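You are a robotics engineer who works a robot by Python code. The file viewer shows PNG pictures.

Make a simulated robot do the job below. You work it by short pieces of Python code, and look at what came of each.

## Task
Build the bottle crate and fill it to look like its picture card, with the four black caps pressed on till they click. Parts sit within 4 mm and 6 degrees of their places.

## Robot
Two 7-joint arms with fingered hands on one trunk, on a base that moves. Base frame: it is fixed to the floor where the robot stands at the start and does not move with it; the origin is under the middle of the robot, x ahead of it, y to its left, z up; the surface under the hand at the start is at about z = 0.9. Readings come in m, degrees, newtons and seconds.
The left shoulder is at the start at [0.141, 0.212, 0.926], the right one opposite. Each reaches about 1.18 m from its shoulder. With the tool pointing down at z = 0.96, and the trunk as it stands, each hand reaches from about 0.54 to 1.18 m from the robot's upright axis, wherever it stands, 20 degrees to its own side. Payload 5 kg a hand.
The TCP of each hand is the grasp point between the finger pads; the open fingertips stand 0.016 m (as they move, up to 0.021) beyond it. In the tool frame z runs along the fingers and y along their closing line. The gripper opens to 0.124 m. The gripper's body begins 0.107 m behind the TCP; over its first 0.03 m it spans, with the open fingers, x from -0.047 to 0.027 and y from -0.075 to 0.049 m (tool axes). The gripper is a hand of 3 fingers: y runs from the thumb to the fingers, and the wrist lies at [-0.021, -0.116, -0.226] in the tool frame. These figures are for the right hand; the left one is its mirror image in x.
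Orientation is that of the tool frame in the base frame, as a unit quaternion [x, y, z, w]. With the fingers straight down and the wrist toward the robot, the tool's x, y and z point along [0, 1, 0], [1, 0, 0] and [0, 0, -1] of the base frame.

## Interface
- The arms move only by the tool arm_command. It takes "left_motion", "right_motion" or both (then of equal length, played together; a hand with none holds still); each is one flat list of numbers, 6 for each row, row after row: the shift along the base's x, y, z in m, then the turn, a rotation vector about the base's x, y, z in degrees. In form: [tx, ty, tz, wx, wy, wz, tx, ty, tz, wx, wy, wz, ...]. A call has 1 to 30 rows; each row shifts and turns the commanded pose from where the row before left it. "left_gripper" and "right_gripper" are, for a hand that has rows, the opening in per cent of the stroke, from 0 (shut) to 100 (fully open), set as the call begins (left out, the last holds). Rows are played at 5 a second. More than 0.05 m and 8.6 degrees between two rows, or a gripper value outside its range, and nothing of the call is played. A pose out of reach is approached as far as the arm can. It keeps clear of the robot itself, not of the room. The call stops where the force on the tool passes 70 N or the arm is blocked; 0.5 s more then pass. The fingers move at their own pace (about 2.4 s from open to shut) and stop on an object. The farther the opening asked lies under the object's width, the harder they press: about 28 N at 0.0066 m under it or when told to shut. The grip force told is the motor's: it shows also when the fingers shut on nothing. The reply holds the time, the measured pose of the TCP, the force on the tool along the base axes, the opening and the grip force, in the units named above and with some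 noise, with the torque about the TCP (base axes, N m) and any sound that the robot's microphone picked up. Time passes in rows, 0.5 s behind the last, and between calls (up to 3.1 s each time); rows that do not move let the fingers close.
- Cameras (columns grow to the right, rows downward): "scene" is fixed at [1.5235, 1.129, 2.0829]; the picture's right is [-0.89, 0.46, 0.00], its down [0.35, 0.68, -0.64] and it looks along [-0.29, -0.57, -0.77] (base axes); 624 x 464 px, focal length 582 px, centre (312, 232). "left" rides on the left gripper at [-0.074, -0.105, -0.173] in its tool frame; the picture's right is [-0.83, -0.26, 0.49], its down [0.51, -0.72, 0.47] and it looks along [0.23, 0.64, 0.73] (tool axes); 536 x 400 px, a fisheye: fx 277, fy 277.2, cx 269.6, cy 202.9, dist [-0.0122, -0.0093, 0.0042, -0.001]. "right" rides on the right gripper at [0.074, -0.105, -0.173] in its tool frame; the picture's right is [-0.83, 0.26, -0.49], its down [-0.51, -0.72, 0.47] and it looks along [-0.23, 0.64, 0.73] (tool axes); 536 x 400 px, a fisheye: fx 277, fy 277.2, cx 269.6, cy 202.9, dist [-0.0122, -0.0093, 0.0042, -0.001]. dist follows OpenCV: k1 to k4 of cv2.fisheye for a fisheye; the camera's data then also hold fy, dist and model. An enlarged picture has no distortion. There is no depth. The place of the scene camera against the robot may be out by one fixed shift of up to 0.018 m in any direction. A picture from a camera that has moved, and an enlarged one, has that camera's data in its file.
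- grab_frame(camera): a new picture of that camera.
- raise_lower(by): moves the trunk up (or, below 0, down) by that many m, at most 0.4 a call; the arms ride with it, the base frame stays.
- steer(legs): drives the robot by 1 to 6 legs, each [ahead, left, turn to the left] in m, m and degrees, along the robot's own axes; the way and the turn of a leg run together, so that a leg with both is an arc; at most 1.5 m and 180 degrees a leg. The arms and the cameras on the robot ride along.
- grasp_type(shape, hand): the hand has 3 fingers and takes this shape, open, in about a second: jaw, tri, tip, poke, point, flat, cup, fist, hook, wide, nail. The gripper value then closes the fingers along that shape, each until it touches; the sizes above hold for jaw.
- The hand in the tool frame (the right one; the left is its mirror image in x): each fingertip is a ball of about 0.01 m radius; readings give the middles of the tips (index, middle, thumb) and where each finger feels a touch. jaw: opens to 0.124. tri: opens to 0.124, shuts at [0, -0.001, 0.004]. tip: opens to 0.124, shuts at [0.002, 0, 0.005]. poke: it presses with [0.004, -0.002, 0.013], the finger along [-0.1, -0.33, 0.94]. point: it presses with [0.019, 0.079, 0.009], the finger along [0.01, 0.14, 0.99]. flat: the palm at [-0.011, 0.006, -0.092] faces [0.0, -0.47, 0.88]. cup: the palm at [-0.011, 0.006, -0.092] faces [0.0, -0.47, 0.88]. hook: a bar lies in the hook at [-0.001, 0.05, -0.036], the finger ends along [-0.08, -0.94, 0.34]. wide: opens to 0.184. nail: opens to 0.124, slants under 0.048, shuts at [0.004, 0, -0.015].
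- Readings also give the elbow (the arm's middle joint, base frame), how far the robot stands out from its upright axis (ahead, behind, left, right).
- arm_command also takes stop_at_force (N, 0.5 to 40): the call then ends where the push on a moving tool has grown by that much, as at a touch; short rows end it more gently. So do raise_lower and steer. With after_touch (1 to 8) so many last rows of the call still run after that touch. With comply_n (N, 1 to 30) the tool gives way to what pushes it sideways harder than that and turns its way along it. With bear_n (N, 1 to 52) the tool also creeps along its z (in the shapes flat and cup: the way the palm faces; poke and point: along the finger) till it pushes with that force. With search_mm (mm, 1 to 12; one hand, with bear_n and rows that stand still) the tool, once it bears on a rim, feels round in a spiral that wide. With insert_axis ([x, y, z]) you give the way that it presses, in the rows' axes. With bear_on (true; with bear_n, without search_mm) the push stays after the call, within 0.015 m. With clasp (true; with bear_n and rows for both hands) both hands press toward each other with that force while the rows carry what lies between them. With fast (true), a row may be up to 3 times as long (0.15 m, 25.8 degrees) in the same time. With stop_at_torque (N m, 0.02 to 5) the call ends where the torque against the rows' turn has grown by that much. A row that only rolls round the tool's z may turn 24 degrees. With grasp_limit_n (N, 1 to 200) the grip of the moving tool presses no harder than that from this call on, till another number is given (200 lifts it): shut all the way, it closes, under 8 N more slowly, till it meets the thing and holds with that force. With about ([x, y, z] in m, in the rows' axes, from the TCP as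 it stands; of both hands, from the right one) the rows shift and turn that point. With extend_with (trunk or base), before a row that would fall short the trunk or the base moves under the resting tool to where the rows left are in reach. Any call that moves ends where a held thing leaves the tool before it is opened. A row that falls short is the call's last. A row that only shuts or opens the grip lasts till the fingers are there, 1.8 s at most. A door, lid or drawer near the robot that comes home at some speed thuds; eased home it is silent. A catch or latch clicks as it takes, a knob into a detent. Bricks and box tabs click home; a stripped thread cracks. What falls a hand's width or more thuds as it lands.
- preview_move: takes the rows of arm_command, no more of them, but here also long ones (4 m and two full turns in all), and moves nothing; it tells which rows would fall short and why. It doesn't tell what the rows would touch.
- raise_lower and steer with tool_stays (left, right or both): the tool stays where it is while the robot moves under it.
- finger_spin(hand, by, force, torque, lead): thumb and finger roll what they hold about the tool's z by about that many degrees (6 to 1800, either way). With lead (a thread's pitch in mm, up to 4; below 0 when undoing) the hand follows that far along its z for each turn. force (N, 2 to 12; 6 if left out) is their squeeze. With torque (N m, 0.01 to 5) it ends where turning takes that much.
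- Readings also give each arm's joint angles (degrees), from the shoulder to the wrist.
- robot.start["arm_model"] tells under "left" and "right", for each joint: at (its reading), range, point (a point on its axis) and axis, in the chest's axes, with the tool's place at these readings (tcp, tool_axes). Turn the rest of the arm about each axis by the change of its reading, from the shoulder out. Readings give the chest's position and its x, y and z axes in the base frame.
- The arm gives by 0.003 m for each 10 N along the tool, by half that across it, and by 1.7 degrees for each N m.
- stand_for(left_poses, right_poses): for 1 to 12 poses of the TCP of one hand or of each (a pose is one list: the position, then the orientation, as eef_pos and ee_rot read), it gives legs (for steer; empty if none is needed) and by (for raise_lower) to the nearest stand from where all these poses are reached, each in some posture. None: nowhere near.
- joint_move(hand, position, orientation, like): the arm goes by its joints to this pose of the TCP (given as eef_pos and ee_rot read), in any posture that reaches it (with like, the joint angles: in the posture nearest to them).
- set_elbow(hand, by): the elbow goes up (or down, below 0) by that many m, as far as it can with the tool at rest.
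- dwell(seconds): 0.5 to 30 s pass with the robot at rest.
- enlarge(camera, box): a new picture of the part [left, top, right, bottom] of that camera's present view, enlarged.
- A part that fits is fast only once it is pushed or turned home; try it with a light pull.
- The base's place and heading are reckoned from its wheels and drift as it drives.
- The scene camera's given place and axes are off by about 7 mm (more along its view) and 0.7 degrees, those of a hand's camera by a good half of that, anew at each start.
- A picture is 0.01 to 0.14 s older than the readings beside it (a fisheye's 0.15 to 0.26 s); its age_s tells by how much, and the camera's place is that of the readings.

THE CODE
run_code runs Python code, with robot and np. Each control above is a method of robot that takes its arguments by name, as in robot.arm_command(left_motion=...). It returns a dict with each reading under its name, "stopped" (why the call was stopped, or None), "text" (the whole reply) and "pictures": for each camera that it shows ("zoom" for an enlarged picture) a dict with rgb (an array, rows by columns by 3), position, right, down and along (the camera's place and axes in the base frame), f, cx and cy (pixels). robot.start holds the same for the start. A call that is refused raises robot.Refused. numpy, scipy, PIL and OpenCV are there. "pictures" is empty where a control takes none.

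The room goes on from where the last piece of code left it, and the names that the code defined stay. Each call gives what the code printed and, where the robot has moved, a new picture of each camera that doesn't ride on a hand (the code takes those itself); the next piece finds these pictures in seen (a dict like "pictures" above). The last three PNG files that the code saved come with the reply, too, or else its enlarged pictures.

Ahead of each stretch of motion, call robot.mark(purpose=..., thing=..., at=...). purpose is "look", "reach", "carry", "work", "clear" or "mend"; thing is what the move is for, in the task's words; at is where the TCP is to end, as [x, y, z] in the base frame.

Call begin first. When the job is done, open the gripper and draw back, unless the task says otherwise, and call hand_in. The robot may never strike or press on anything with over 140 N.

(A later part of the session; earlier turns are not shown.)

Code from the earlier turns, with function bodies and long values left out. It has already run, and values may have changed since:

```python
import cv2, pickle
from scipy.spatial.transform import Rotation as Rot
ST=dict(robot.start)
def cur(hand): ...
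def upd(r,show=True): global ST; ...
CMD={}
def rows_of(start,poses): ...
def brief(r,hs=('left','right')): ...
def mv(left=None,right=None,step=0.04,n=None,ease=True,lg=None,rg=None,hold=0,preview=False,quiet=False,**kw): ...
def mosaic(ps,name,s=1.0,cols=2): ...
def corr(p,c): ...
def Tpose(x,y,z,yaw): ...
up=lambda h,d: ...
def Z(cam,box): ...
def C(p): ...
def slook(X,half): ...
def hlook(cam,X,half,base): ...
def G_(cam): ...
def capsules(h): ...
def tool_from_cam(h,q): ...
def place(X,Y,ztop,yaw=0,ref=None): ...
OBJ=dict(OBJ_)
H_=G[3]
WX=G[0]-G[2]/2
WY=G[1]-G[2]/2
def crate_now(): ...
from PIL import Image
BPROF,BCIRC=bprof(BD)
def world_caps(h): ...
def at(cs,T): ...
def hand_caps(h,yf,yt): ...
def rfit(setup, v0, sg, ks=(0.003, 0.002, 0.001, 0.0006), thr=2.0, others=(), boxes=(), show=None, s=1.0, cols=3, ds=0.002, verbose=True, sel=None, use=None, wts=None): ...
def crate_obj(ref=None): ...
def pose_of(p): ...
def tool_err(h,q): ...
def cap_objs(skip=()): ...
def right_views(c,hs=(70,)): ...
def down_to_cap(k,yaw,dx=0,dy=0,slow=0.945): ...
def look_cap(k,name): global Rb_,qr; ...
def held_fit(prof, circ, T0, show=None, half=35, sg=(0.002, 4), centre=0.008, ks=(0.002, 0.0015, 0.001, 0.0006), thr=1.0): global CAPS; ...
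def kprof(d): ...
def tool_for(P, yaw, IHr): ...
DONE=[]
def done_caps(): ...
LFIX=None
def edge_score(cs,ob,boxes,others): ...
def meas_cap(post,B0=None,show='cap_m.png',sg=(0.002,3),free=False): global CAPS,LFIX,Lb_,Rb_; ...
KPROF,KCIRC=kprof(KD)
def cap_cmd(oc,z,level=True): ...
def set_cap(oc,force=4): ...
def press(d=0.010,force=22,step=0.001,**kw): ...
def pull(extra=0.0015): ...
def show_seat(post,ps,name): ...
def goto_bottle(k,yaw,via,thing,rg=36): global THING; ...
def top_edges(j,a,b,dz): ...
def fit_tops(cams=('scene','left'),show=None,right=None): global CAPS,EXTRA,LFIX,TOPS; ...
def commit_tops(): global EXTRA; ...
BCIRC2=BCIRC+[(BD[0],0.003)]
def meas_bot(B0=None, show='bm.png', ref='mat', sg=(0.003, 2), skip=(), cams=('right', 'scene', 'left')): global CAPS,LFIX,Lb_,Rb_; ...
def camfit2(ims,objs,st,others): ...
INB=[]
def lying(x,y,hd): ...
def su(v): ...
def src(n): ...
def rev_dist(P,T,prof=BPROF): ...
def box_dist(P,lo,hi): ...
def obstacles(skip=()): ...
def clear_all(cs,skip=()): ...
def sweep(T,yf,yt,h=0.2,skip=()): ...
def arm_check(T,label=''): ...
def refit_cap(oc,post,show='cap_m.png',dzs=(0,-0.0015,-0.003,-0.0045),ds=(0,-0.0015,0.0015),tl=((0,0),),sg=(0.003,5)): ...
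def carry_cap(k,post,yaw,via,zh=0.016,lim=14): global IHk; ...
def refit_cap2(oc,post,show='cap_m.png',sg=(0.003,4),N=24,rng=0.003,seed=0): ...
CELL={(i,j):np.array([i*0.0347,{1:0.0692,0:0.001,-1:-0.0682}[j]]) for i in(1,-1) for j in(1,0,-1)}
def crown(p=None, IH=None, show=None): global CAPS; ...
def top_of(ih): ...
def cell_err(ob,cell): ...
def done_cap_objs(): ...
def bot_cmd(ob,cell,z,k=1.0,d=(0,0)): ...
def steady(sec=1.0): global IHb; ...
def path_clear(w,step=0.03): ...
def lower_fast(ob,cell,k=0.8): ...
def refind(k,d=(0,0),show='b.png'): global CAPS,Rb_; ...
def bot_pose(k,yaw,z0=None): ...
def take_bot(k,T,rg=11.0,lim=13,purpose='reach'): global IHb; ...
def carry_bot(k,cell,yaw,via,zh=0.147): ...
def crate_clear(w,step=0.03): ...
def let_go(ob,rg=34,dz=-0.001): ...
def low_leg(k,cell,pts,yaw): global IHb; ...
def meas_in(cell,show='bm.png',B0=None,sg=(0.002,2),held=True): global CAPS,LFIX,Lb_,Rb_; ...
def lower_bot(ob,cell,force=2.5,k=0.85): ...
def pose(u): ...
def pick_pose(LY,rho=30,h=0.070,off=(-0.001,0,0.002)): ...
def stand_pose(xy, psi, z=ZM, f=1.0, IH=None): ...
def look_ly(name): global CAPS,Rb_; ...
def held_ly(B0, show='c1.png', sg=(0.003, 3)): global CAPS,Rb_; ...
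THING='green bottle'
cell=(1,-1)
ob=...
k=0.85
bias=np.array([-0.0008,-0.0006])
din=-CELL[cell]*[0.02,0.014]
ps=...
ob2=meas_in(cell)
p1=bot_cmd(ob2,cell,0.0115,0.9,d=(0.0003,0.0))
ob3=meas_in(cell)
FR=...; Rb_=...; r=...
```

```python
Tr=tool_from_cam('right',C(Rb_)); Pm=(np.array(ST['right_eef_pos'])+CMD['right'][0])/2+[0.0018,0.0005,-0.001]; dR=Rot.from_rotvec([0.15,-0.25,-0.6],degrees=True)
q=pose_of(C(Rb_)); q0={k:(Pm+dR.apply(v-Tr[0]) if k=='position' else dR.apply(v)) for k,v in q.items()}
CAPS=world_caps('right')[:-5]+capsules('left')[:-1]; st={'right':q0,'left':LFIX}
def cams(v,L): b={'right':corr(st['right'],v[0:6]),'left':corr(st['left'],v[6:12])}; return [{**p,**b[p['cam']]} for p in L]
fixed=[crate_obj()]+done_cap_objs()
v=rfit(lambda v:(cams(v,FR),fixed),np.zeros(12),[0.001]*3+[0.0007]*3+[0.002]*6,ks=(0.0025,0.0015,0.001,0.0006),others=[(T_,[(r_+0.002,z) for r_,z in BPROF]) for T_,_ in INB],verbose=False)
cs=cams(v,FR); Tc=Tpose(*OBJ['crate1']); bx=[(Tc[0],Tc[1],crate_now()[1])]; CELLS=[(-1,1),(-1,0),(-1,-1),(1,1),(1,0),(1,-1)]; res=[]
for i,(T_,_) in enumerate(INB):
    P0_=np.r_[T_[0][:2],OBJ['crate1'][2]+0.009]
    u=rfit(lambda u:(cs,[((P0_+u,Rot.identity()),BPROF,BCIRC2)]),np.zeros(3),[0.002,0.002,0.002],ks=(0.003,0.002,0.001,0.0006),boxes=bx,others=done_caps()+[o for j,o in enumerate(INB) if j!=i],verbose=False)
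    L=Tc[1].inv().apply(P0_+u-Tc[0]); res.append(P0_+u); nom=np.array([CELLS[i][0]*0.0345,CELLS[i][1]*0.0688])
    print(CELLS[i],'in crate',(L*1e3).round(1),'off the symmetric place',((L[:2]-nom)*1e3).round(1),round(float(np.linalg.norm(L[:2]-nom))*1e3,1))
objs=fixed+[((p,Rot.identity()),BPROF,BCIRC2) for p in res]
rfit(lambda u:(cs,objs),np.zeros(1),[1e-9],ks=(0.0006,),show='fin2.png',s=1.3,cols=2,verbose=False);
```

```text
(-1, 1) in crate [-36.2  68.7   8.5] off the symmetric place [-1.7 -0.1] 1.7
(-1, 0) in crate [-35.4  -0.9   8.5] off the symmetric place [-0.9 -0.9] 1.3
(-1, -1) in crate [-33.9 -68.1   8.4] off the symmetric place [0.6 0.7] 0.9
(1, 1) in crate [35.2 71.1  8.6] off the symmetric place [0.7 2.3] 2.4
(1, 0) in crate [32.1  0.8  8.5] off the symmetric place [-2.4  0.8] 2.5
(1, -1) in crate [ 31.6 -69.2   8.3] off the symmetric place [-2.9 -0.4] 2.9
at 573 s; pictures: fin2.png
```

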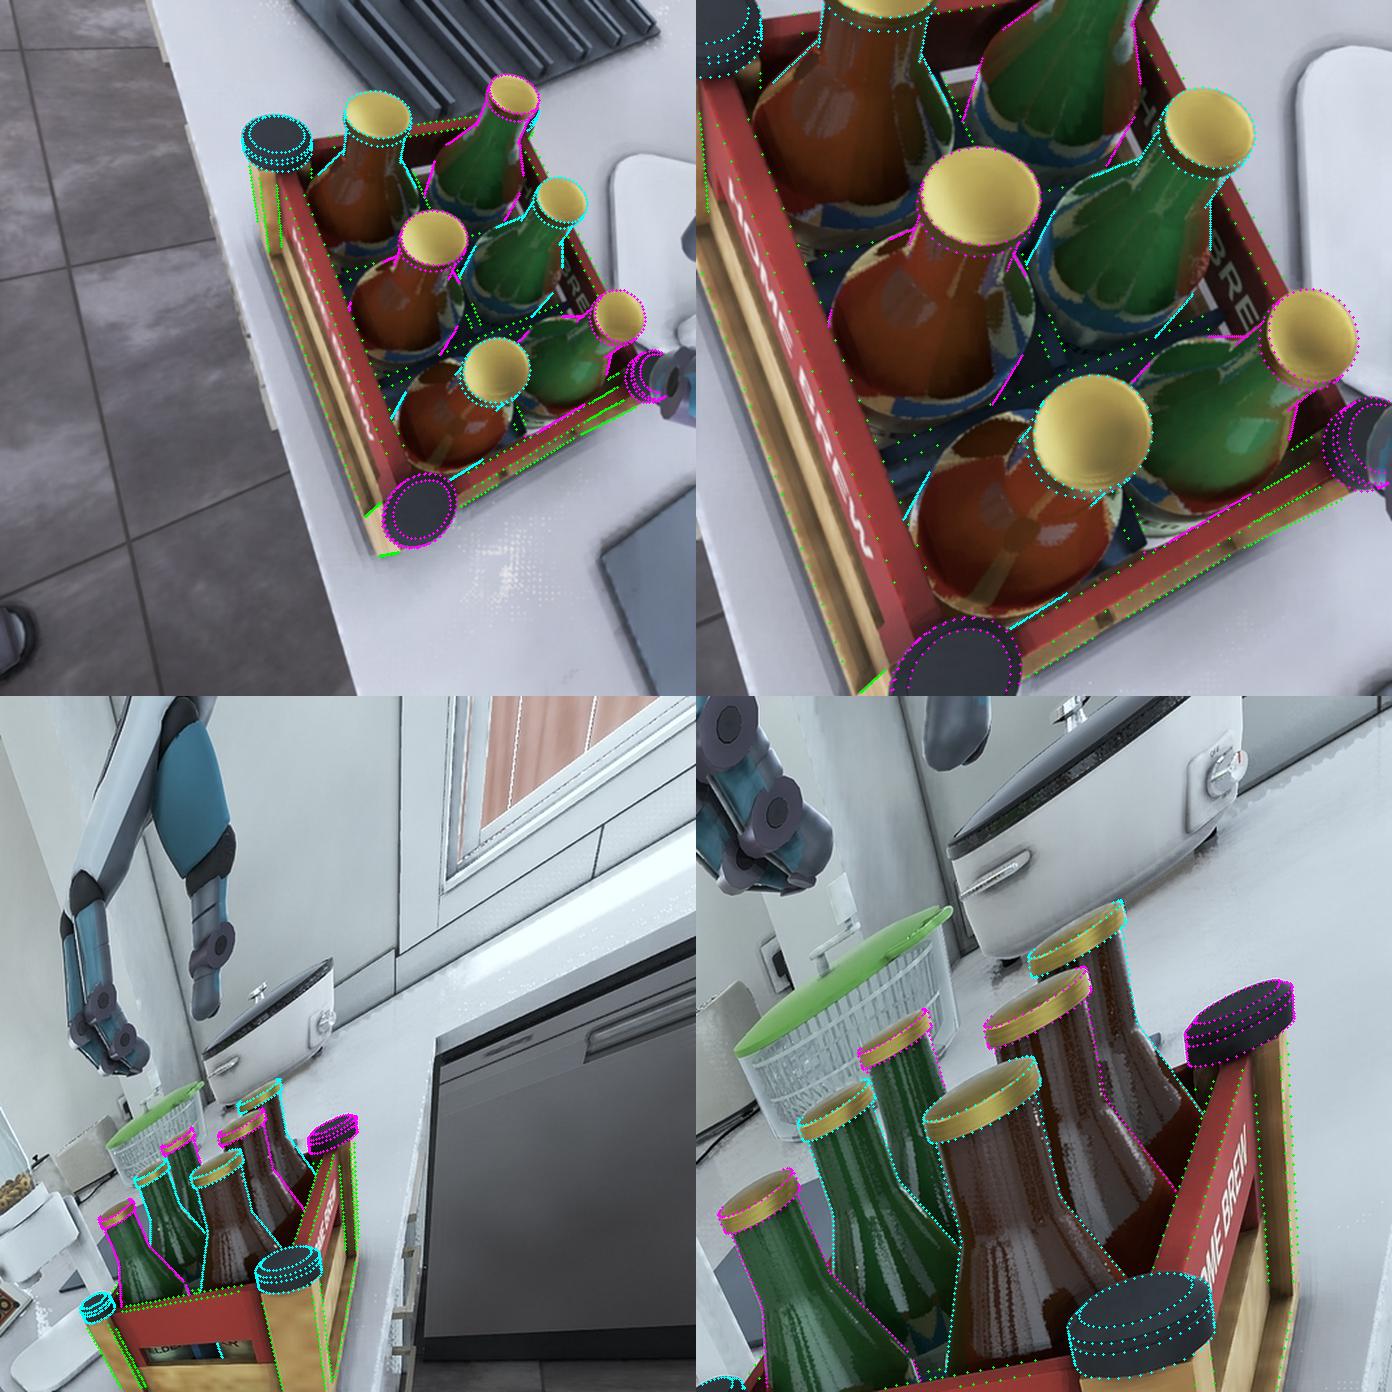

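View /workdir/runs/start0/fin2.png

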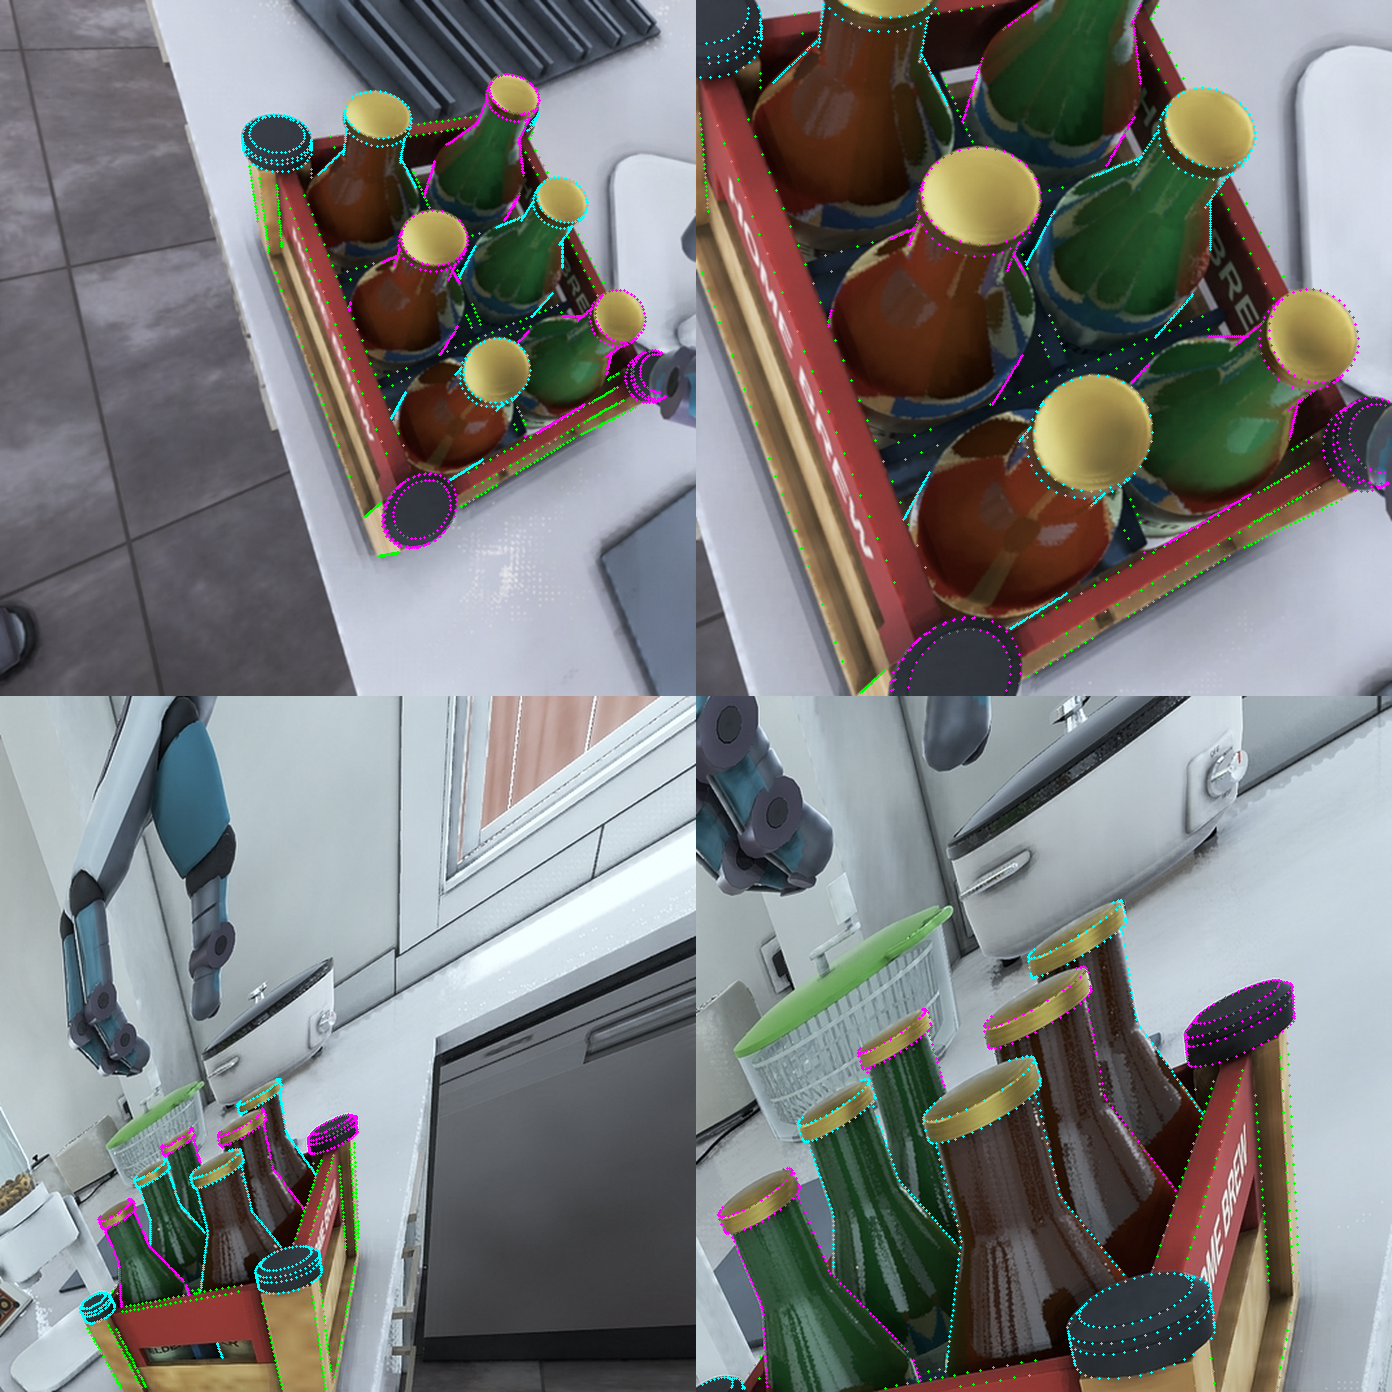

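```python
print(ST['left_width'],CMD['left'][0],ST['left_joint angles'])
P0,R0_=CMD['right']; wr=[(np.array([1.64,0.50,1.195]),R0_),(np.array([1.69,0.70,1.18]),R0_)]; wl=[(CMD['left'][0]+[0.04,-0.06,0.08],CMD['left'][1])]
pv=mv(left=wl,right=wr,step=0.04,preview=True)
if 'every row is in reach' in pv['text']:
    robot.mark(purpose='clear',thing='bottle crate',at=list(map(float,wr[-1][0])))
    r=mv(left=wl,right=wr,step=0.04,rg=70,lg=70)
tc=OBJ['crate1'][:3]+[0,0,0.09]; S1=slook(tc,62); Rb_=G_('right'); Lb_=G_('left'); R1=hlook('right',tc,75,Rb_); L1=hlook('left',tc,70,Lb_)
mosaic([S1,R1,L1],'fin3.png',1.25,3)
p=G_('scene'); Image.fromarray(p['rgb']).resize((1248,928),Image.LANCZOS).save('now.png')
```

```text
0.0278 [1.605 0.    1.05 ] [40.1, 88.3, -49.8, 115.8, 114.4, -21.1, -40.0]
preview n=10: every row is in reach
left fingertips at the last pose, as now bent (base frame): [[1.634, -0.037, 1.131], [1.617, -0.055, 1.131], [1.663, -0.075, 1.115]]
right fingertips at the last pose, as now bent (base frame): [[1.673, 0.675, 1.175], [1.656, 0.693, 1.175], [1.713, 0.72, 1.175]]
t=575.6 stopped=None
 left p=[1.645, -0.0592, 1.1267] F=[0.0, 0.4, 0.1] T=[-0.02, 0.0, 0.02] w=0.0896 g=0.1 q=[45.7, 100.4, -52.7, 117.1, 138.9, -25.6, -58.2] elb=[2.1808, -0.304, 1.4307]
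 right p=[1.6915, 0.7002, 1.1805] F=[0.4, -1.0, -0.7] T=[-0.04, 0.0, -0.04] w=0.0869 g=0.0 q=[127.2, 89.5, -113.7, 132.9, 90.1, -55.1, 4.4] elb=[2.1099, 1.0745, 1.3775]
  * left joints allow a turn about the tool's z of: [160.0, -70.0]
  * right joints allow a turn about the tool's z of: [140.0, -190.0]
at 576 s; pictures: scene, now.png
```

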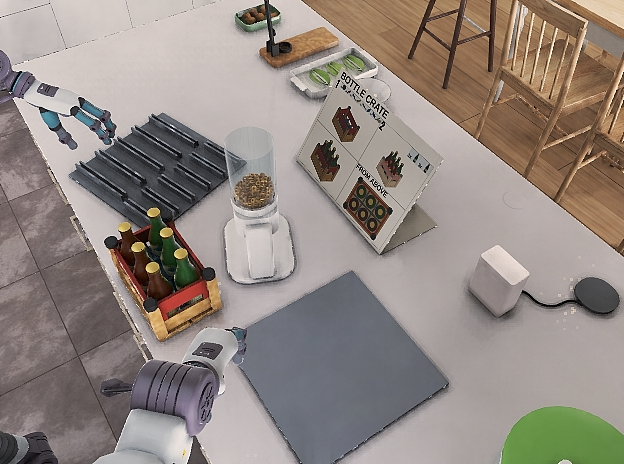

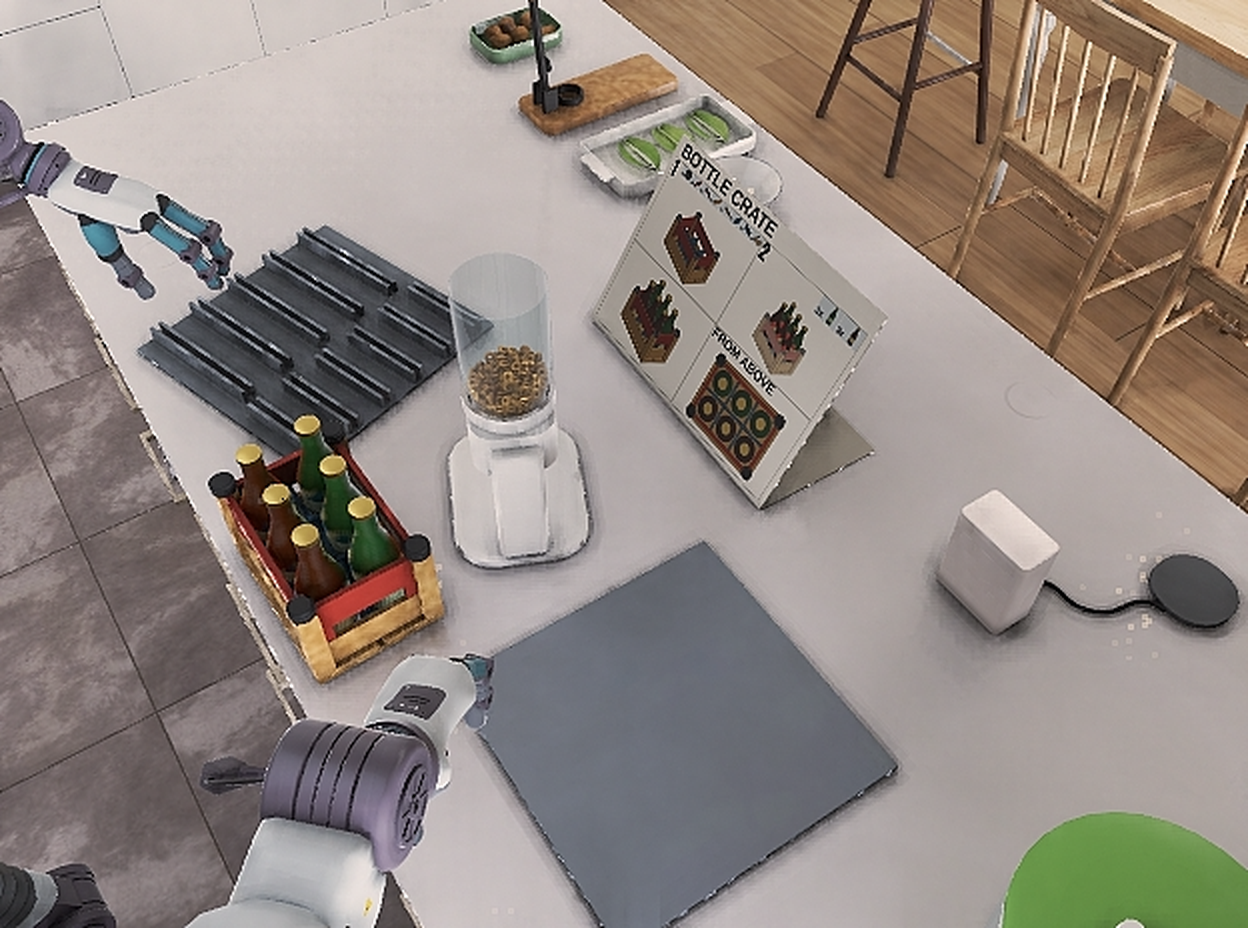

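View /workdir/runs/start0/fin3.png

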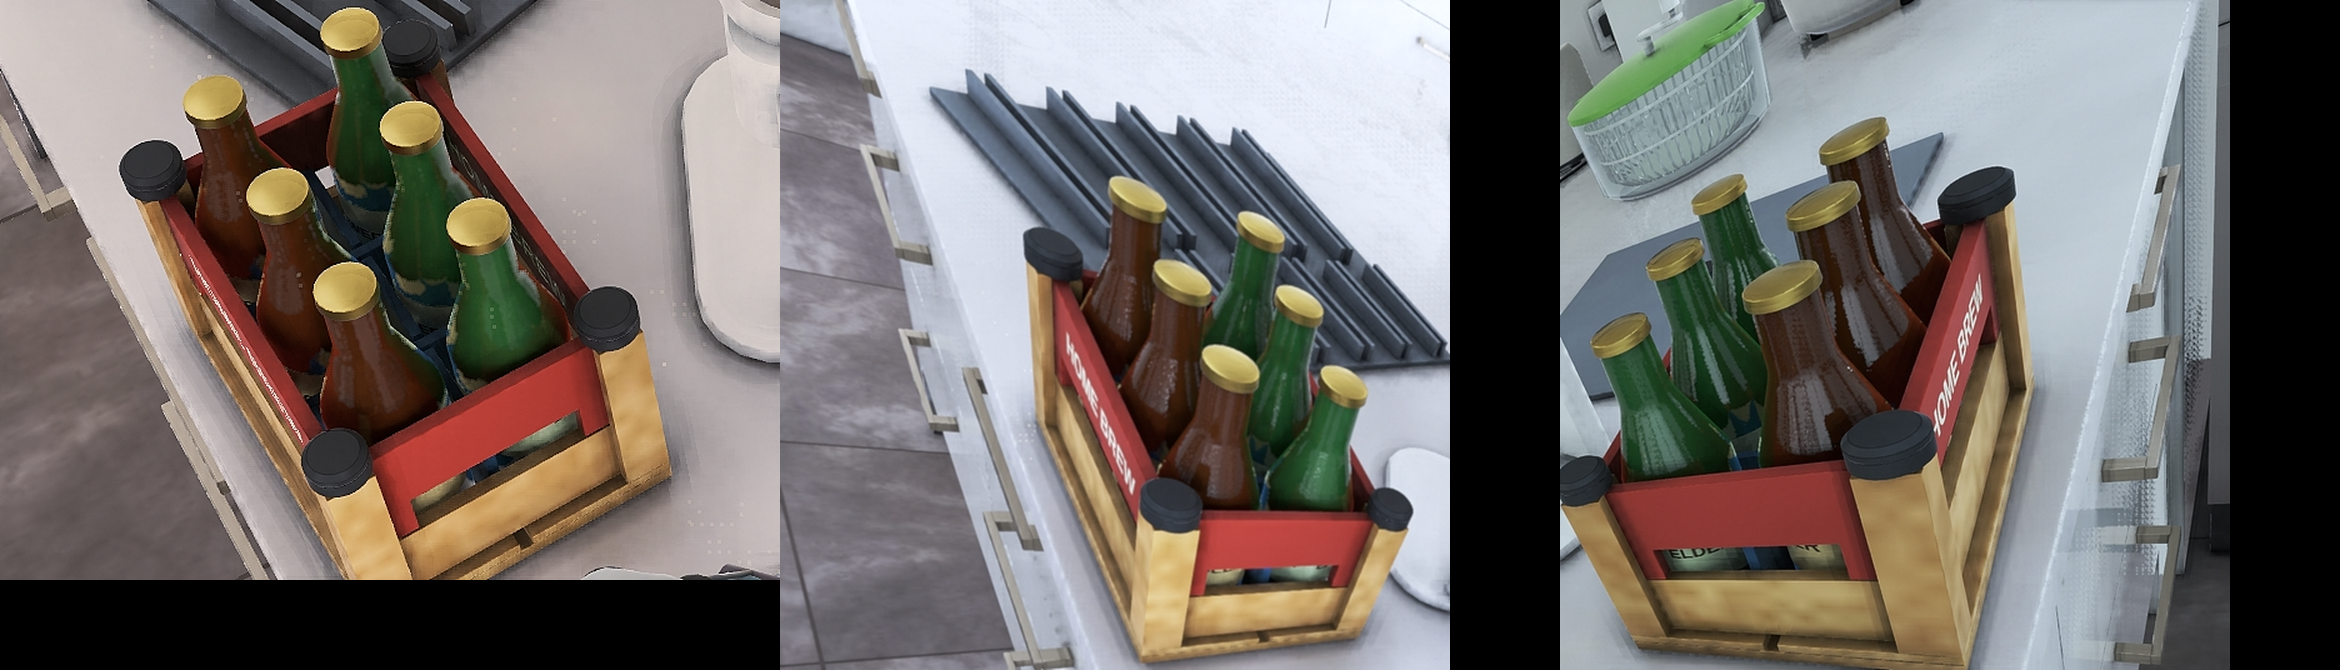

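```python
S2=slook(tc+[0,0,0.04],45); V=[C(S1),C(S2),C(R1),C(L1)]; CAPS=[]; grp=[0,0,1,2]; st3=[pose_of(V[0]),pose_of(V[2]),pose_of(V[3])]
def cams3(v): return [{**p,**corr(st3[g],v[6*g:6*g+6])} for p,g in zip(V,grp)]
oth=[((p,Rot.identity()),[(r_+0.002,z) for r_,z in BPROF]) for p in res]
v=rfit(lambda v:(cams3(v),fixed),np.zeros(18),[0.002]*3+[0.0005]*3+([0.002]*3+[0.003]*3)*2,ks=(0.005,0.003,0.002,0.001,0.0006),others=oth,verbose=False)
c3=cams3(v)+cs; res2=[]
for i,p0 in enumerate(res):
    def pose(u): return p0+u[:3],Rot.from_rotvec([u[3],u[4],0],degrees=True)
    o_=done_caps()+[((p,Rot.identity()),BPROF) for j,p in enumerate(res) if j!=i]
    u=rfit(lambda u:(c3,[(pose(u),BPROF,BCIRC2)]),np.zeros(5),[0.002]*3+[1e-4]*2,ks=(0.002,0.001,0.0006),boxes=bx,others=o_,verbose=False)
    u2=rfit(lambda u:(c3,[(pose(u),BPROF,BCIRC2)]),u,[0.002]*3+[1.0]*2,ks=(0.001,0.0006),boxes=bx,others=o_,verbose=False)
    L=Tc[1].inv().apply(p0+u[:3]-Tc[0]); nom=np.array([CELLS[i][0]*0.0345,CELLS[i][1]*0.0685]); res2.append(p0+u[:3])
    print(CELLS[i],(L*1e3).round(1),'off',round(float(np.linalg.norm(L[:2]-nom))*1e3,1),'lean',round(float(np.hypot(*u2[3:])),1))
for pst in DONE:
    pg=place(pst[0]*WX,pst[1]*WY,H_)[0]
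    u=rfit(lambda u:(c3,[((pg+u[:3],Rot.from_rotvec([u[3],u[4],0],degrees=True)),KPROF,KCIRC)]),np.zeros(5),[0.002]*3+[2]*2,ks=(0.002,0.001,0.0006),thr=1.0,boxes=bx,others=oth,verbose=False)
    print('cap',pst,(u[:3]*1e3).round(1),u[3:].round(1))
card=Z('scene',[300,80,440,250]); mosaic([card,S2],'fin4.png',1.4,2)
a=np.array(Image.fromarray(robot.start['pictures']['scene']['rgb'])); mosaic([a,p['rgb']],'fin5.png',1.4,2)
```

```text
(-1, 1) [-36.3  68.7   8.5] off 1.8 lean 0.5
(-1, 0) [-35.6  -1.    8.5] off 1.5 lean 0.2
(-1, -1) [-33.8 -68.1   8.5] off 0.8 lean 0.2
(1, 1) [35.2 71.1  8.5] off 2.7 lean 0.3
(1, 0) [32.2  0.8  8.5] off 2.4 lean 0.1
(1, -1) [ 31.4 -69.2   8.5] off 3.2 lean 0.2
cap (1, 1) [ 0.6 -0.1  0. ] [-0.2 -1.7]
cap (1, -1) [-0.  -0.2  0.1] [-0.9 -0.3]
cap (-1, 1) [-0.2  0.1  0.2] [0.3 0.8]
cap (-1, -1) [-0.2 -0.1  0.1] [-0.5  0.9]
at 576 s; pictures: fin4.png, fin5.png
```

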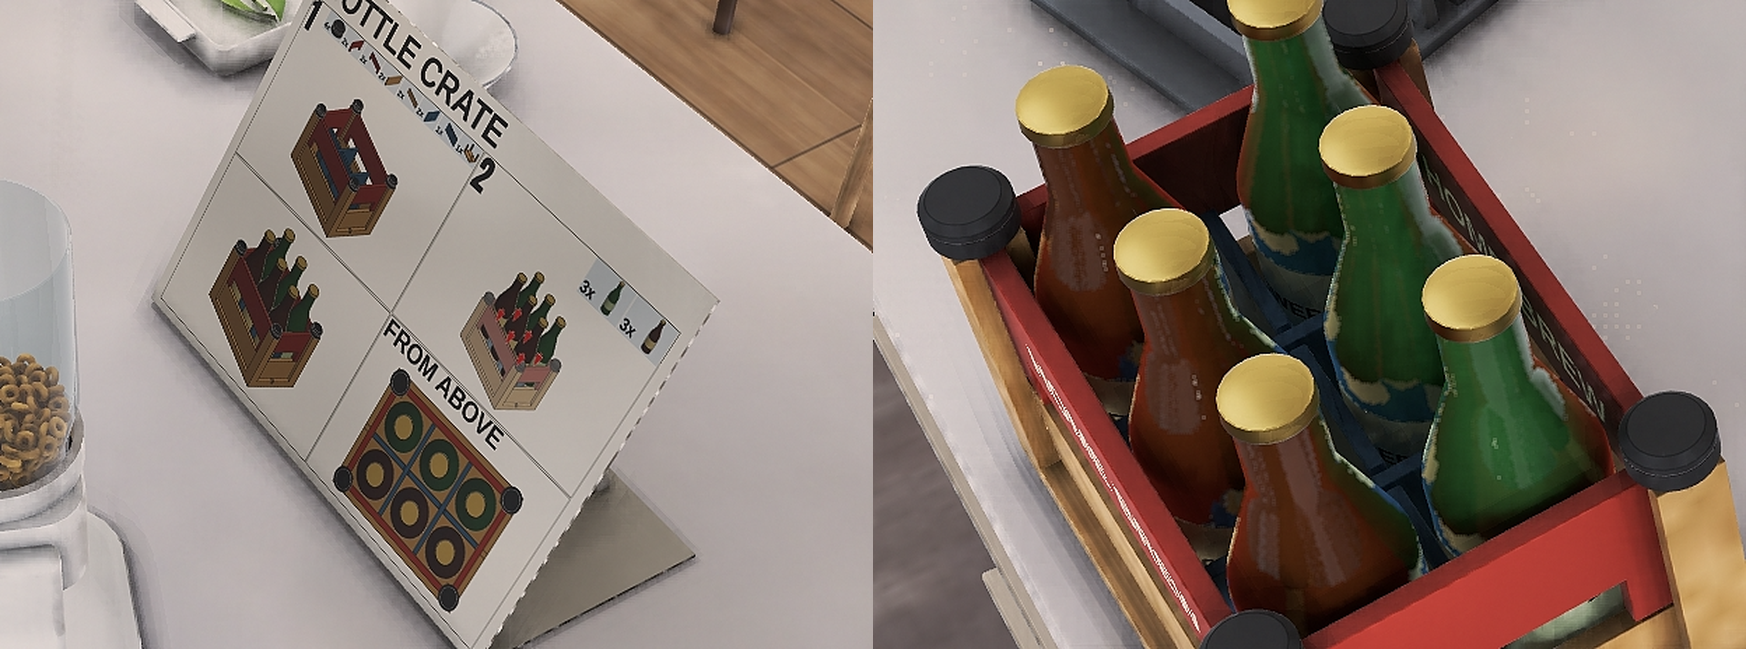

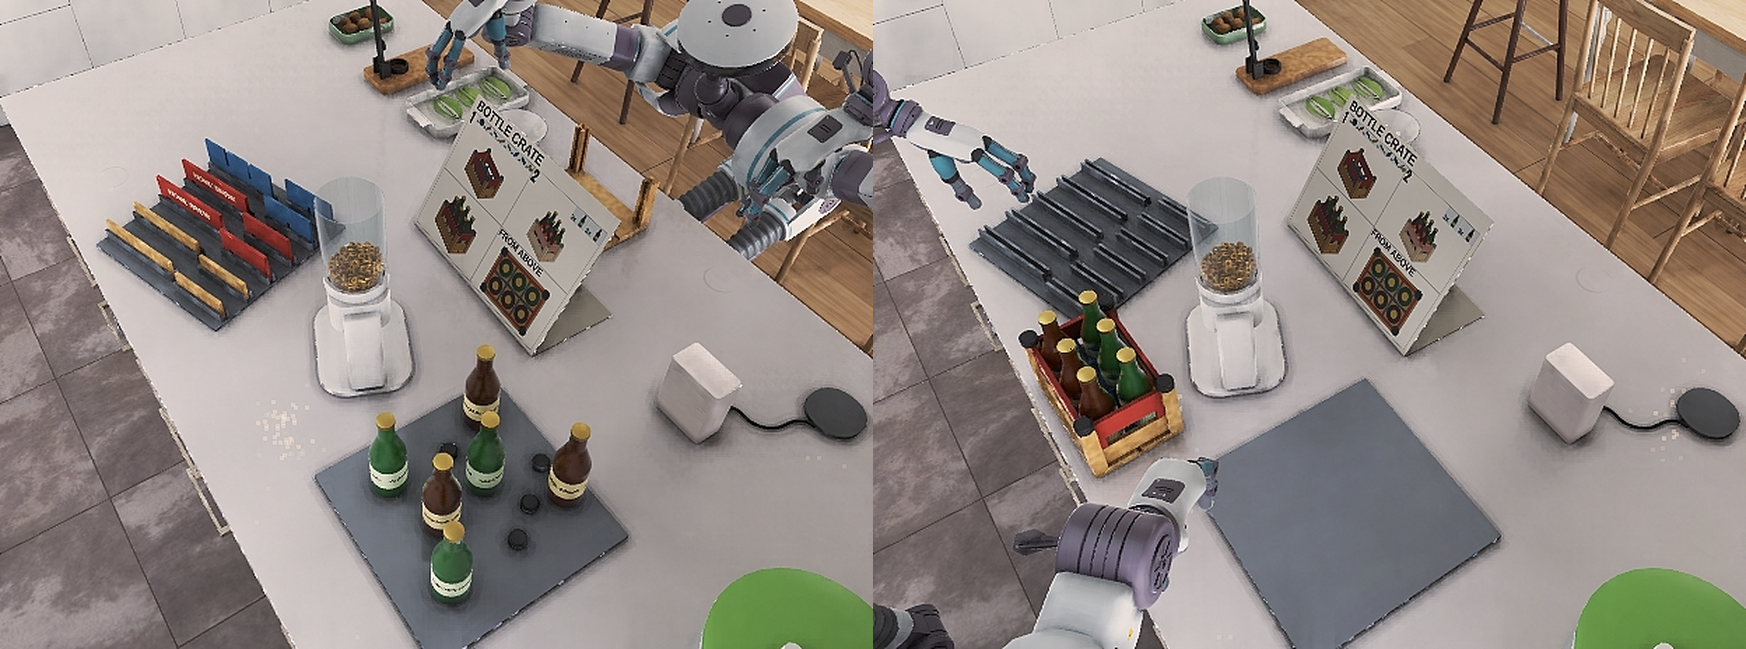

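```python
z=Z('scene',[328,172,408,242]); im=z['rgb']; Image.fromarray(im).resize((im.shape[1]*2,im.shape[0]*2),Image.LANCZOS).save('cardtop.png')
from scipy import ndimage as ndi
f=cv2.GaussianBlur(im,(0,0),1.0).astype(float); r_,g_,b_=f[...,0],f[...,1],f[...,2]
def blobs(m,lo,hi,op=4):
    m=ndi.binary_opening(m,iterations=op); L,n=ndi.label(m); out=[]
    for i in range(1,n+1):
        yy,xx=np.nonzero(L==i)
        if lo<len(xx)<hi: out.append((round(xx.mean(),1),round(yy.mean(),1),len(xx)))
    return out
yel=blobs((r_>70)&(g_>0.72*r_)&(b_<0.55*r_),200,3000); blk=blobs((f.max(2)<48)&(f.max(2)-f.min(2)<11),300,4000,6); print(yel,blk)
```

```text
[(np.float64(11.4), np.float64(19.6), 500), (np.float64(80.8), np.float64(40.5), 296), (np.float64(364.7), np.float64(146.8), 2148), (np.float64(205.0), np.float64(131.2), 1123), (np.float64(307.5), np.float64(123.5), 238), (np.float64(267.7), np.float64(131.9), 969), (np.float64(228.1), np.float64(138.0), 228), (np.float64(325.8), np.float64(145.1), 298), (np.float64(214.2), np.float64(163.1), 287), (np.float64(271.0), np.float64(183.9), 247), (np.float64(370.4), np.float64(190.0), 258), (np.float64(329.1), np.float64(198.0), 1010), (np.float64(288.6), np.float64(204.5), 214), (np.float64(218.0), np.float64(214.4), 925), (np.float64(257.0), np.float64(208.0), 202), (np.float64(389.4), np.float64(212.3), 319), (np.float64(274.5), np.float64(228.6), 284), (np.float64(242.5), np.float64(327.7), 1772), (np.float64(332.8), np.float64(251.1), 263), (np.float64(392.6), np.float64(266.2), 1055), (np.float64(220.5), np.float64(266.3), 244), (np.float64(350.7), np.float64(272.1), 224), (np.float64(278.0), np.float64(281.0), 979), (np.float64(317.9), np.float64(275.4), 239), (np.float64(238.4), np.float64(287.0), 226), (np.float64(407.9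), np.float64(351.0), 1315), (np.float64(336.0), np.float64(296.5), 292), (np.float64(397.1), np.float64(320.1), 312), (np.float64(280.9), np.float64(333.6), 262), (np.float64(339.6), np.float64(349.4), 1017), (np.float64(381.0), np.float64(344.9), 283), (np.float64(299.0), np.float64(354.1), 247)] [(np.float64(261.9), np.float64(54.7), 663), (np.float64(259.1), np.float64(121.7), 1988), (np.float64(319.8), np.float64(182.7), 1809), (np.float64(212.9), np.float64(208.5), 2238), (np.float64(162.8), np.float64(221.7), 615), (np.float64(382.4), np.float64(253.3), 1993), (np.float64(269.6), np.float64(273.2), 2035), (np.float64(454.4), np.float64(258.6), 738), (np.float64(333.6), np.float64(342.8), 2349), (np.float64(345.4), np.float64(427.8), 677)]
at 576 s; pictures: cardtop.png
```

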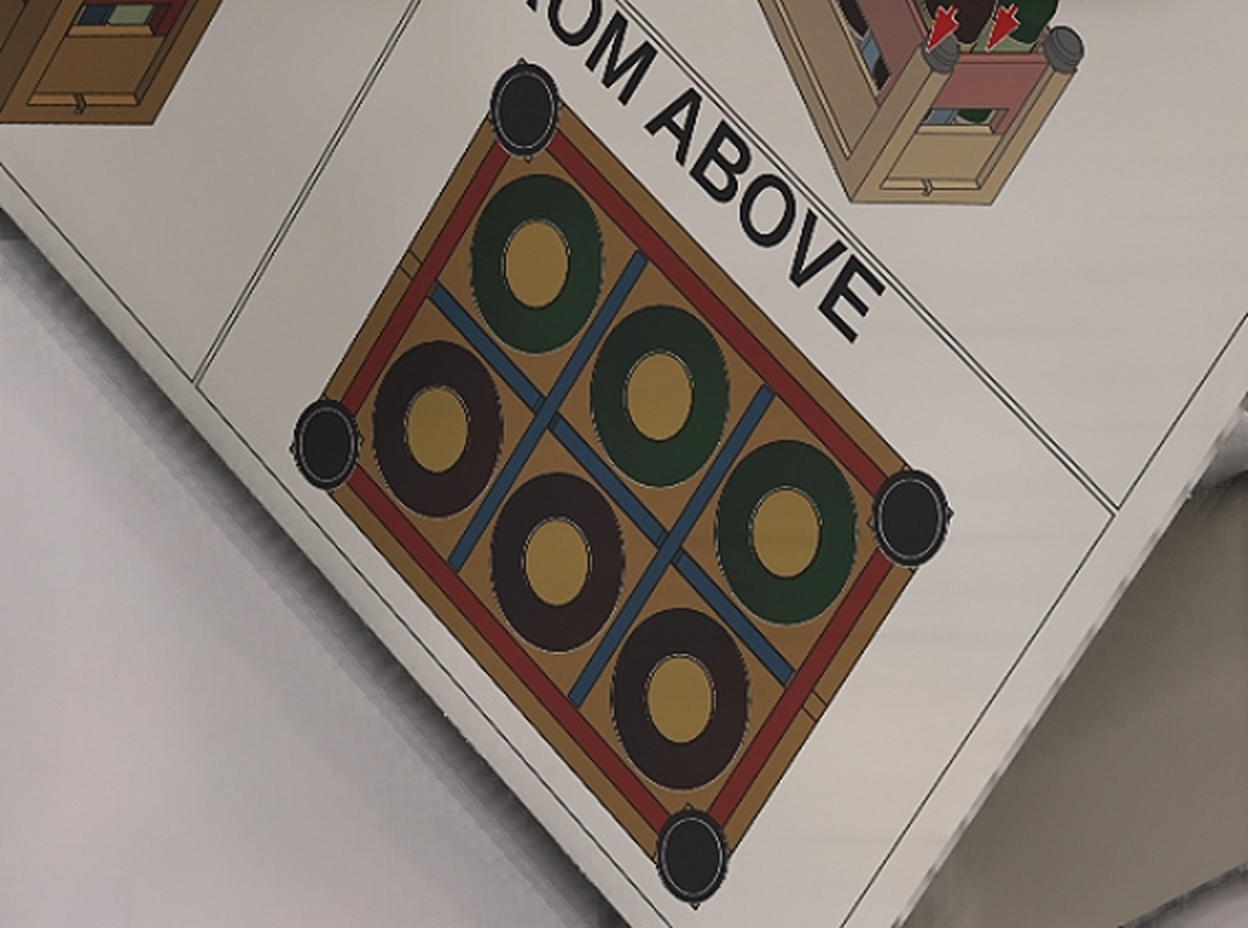

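```python
Hm=cv2.getPerspectiveTransform(np.float32([(261.9,54.7),(454.4,258.6),(345.4,427.8),(162.8,221.7)]),np.float32([(WX,WY),(WX,-WY),(-WX,-WY),(-WX,WY)])*1000)
px={(1,1):(267.7,131.9),(1,0):(329.1,198.0),(1,-1):(392.6,266.2),(-1,1):(218.0,214.4),(-1,0):(278.0,281.0),(-1,-1):(339.6,349.4)}
N={k:cv2.perspectiveTransform(np.float32([[p_]]),Hm)[0,0] for k,p_ in px.items()}
nx=np.mean([abs(v[0]) for v in N.values()]); ny=np.mean([abs(v[1]) for k,v in N.items() if k[1]]); print({k:v.round(1) for k,v in N.items()},nx,ny)
for c_,p_ in zip(CELLS,res2):
    L=Tc[1].inv().apply(p_-Tc[0])*1e3; print(c_,round(float(np.hypot(L[0]-c_[0]*nx,L[1]-c_[1]*ny)),1))
```

```text
{(1, 1): array([34.2, 67.9], dtype=float32), (1, 0): array([34.2, -0.1], dtype=float32), (1, -1): array([ 34.3, -68.3], dtype=float32), (-1, 1): array([-34.4,  67.9], dtype=float32), (-1, 0): array([-34.4,  -0.3], dtype=float32), (-1, -1): array([-34.3, -68.2], dtype=float32)} 34.301933 68.083755
(-1, 1) 2.1
(-1, 0) 1.6
(-1, -1) 0.5
(1, 1) 3.2
(1, 0) 2.2
(1, -1) 3.1
at 576 s; pictures: none, as the robot has not moved
```

Request:
hand_in()

```text
Handed in.
```

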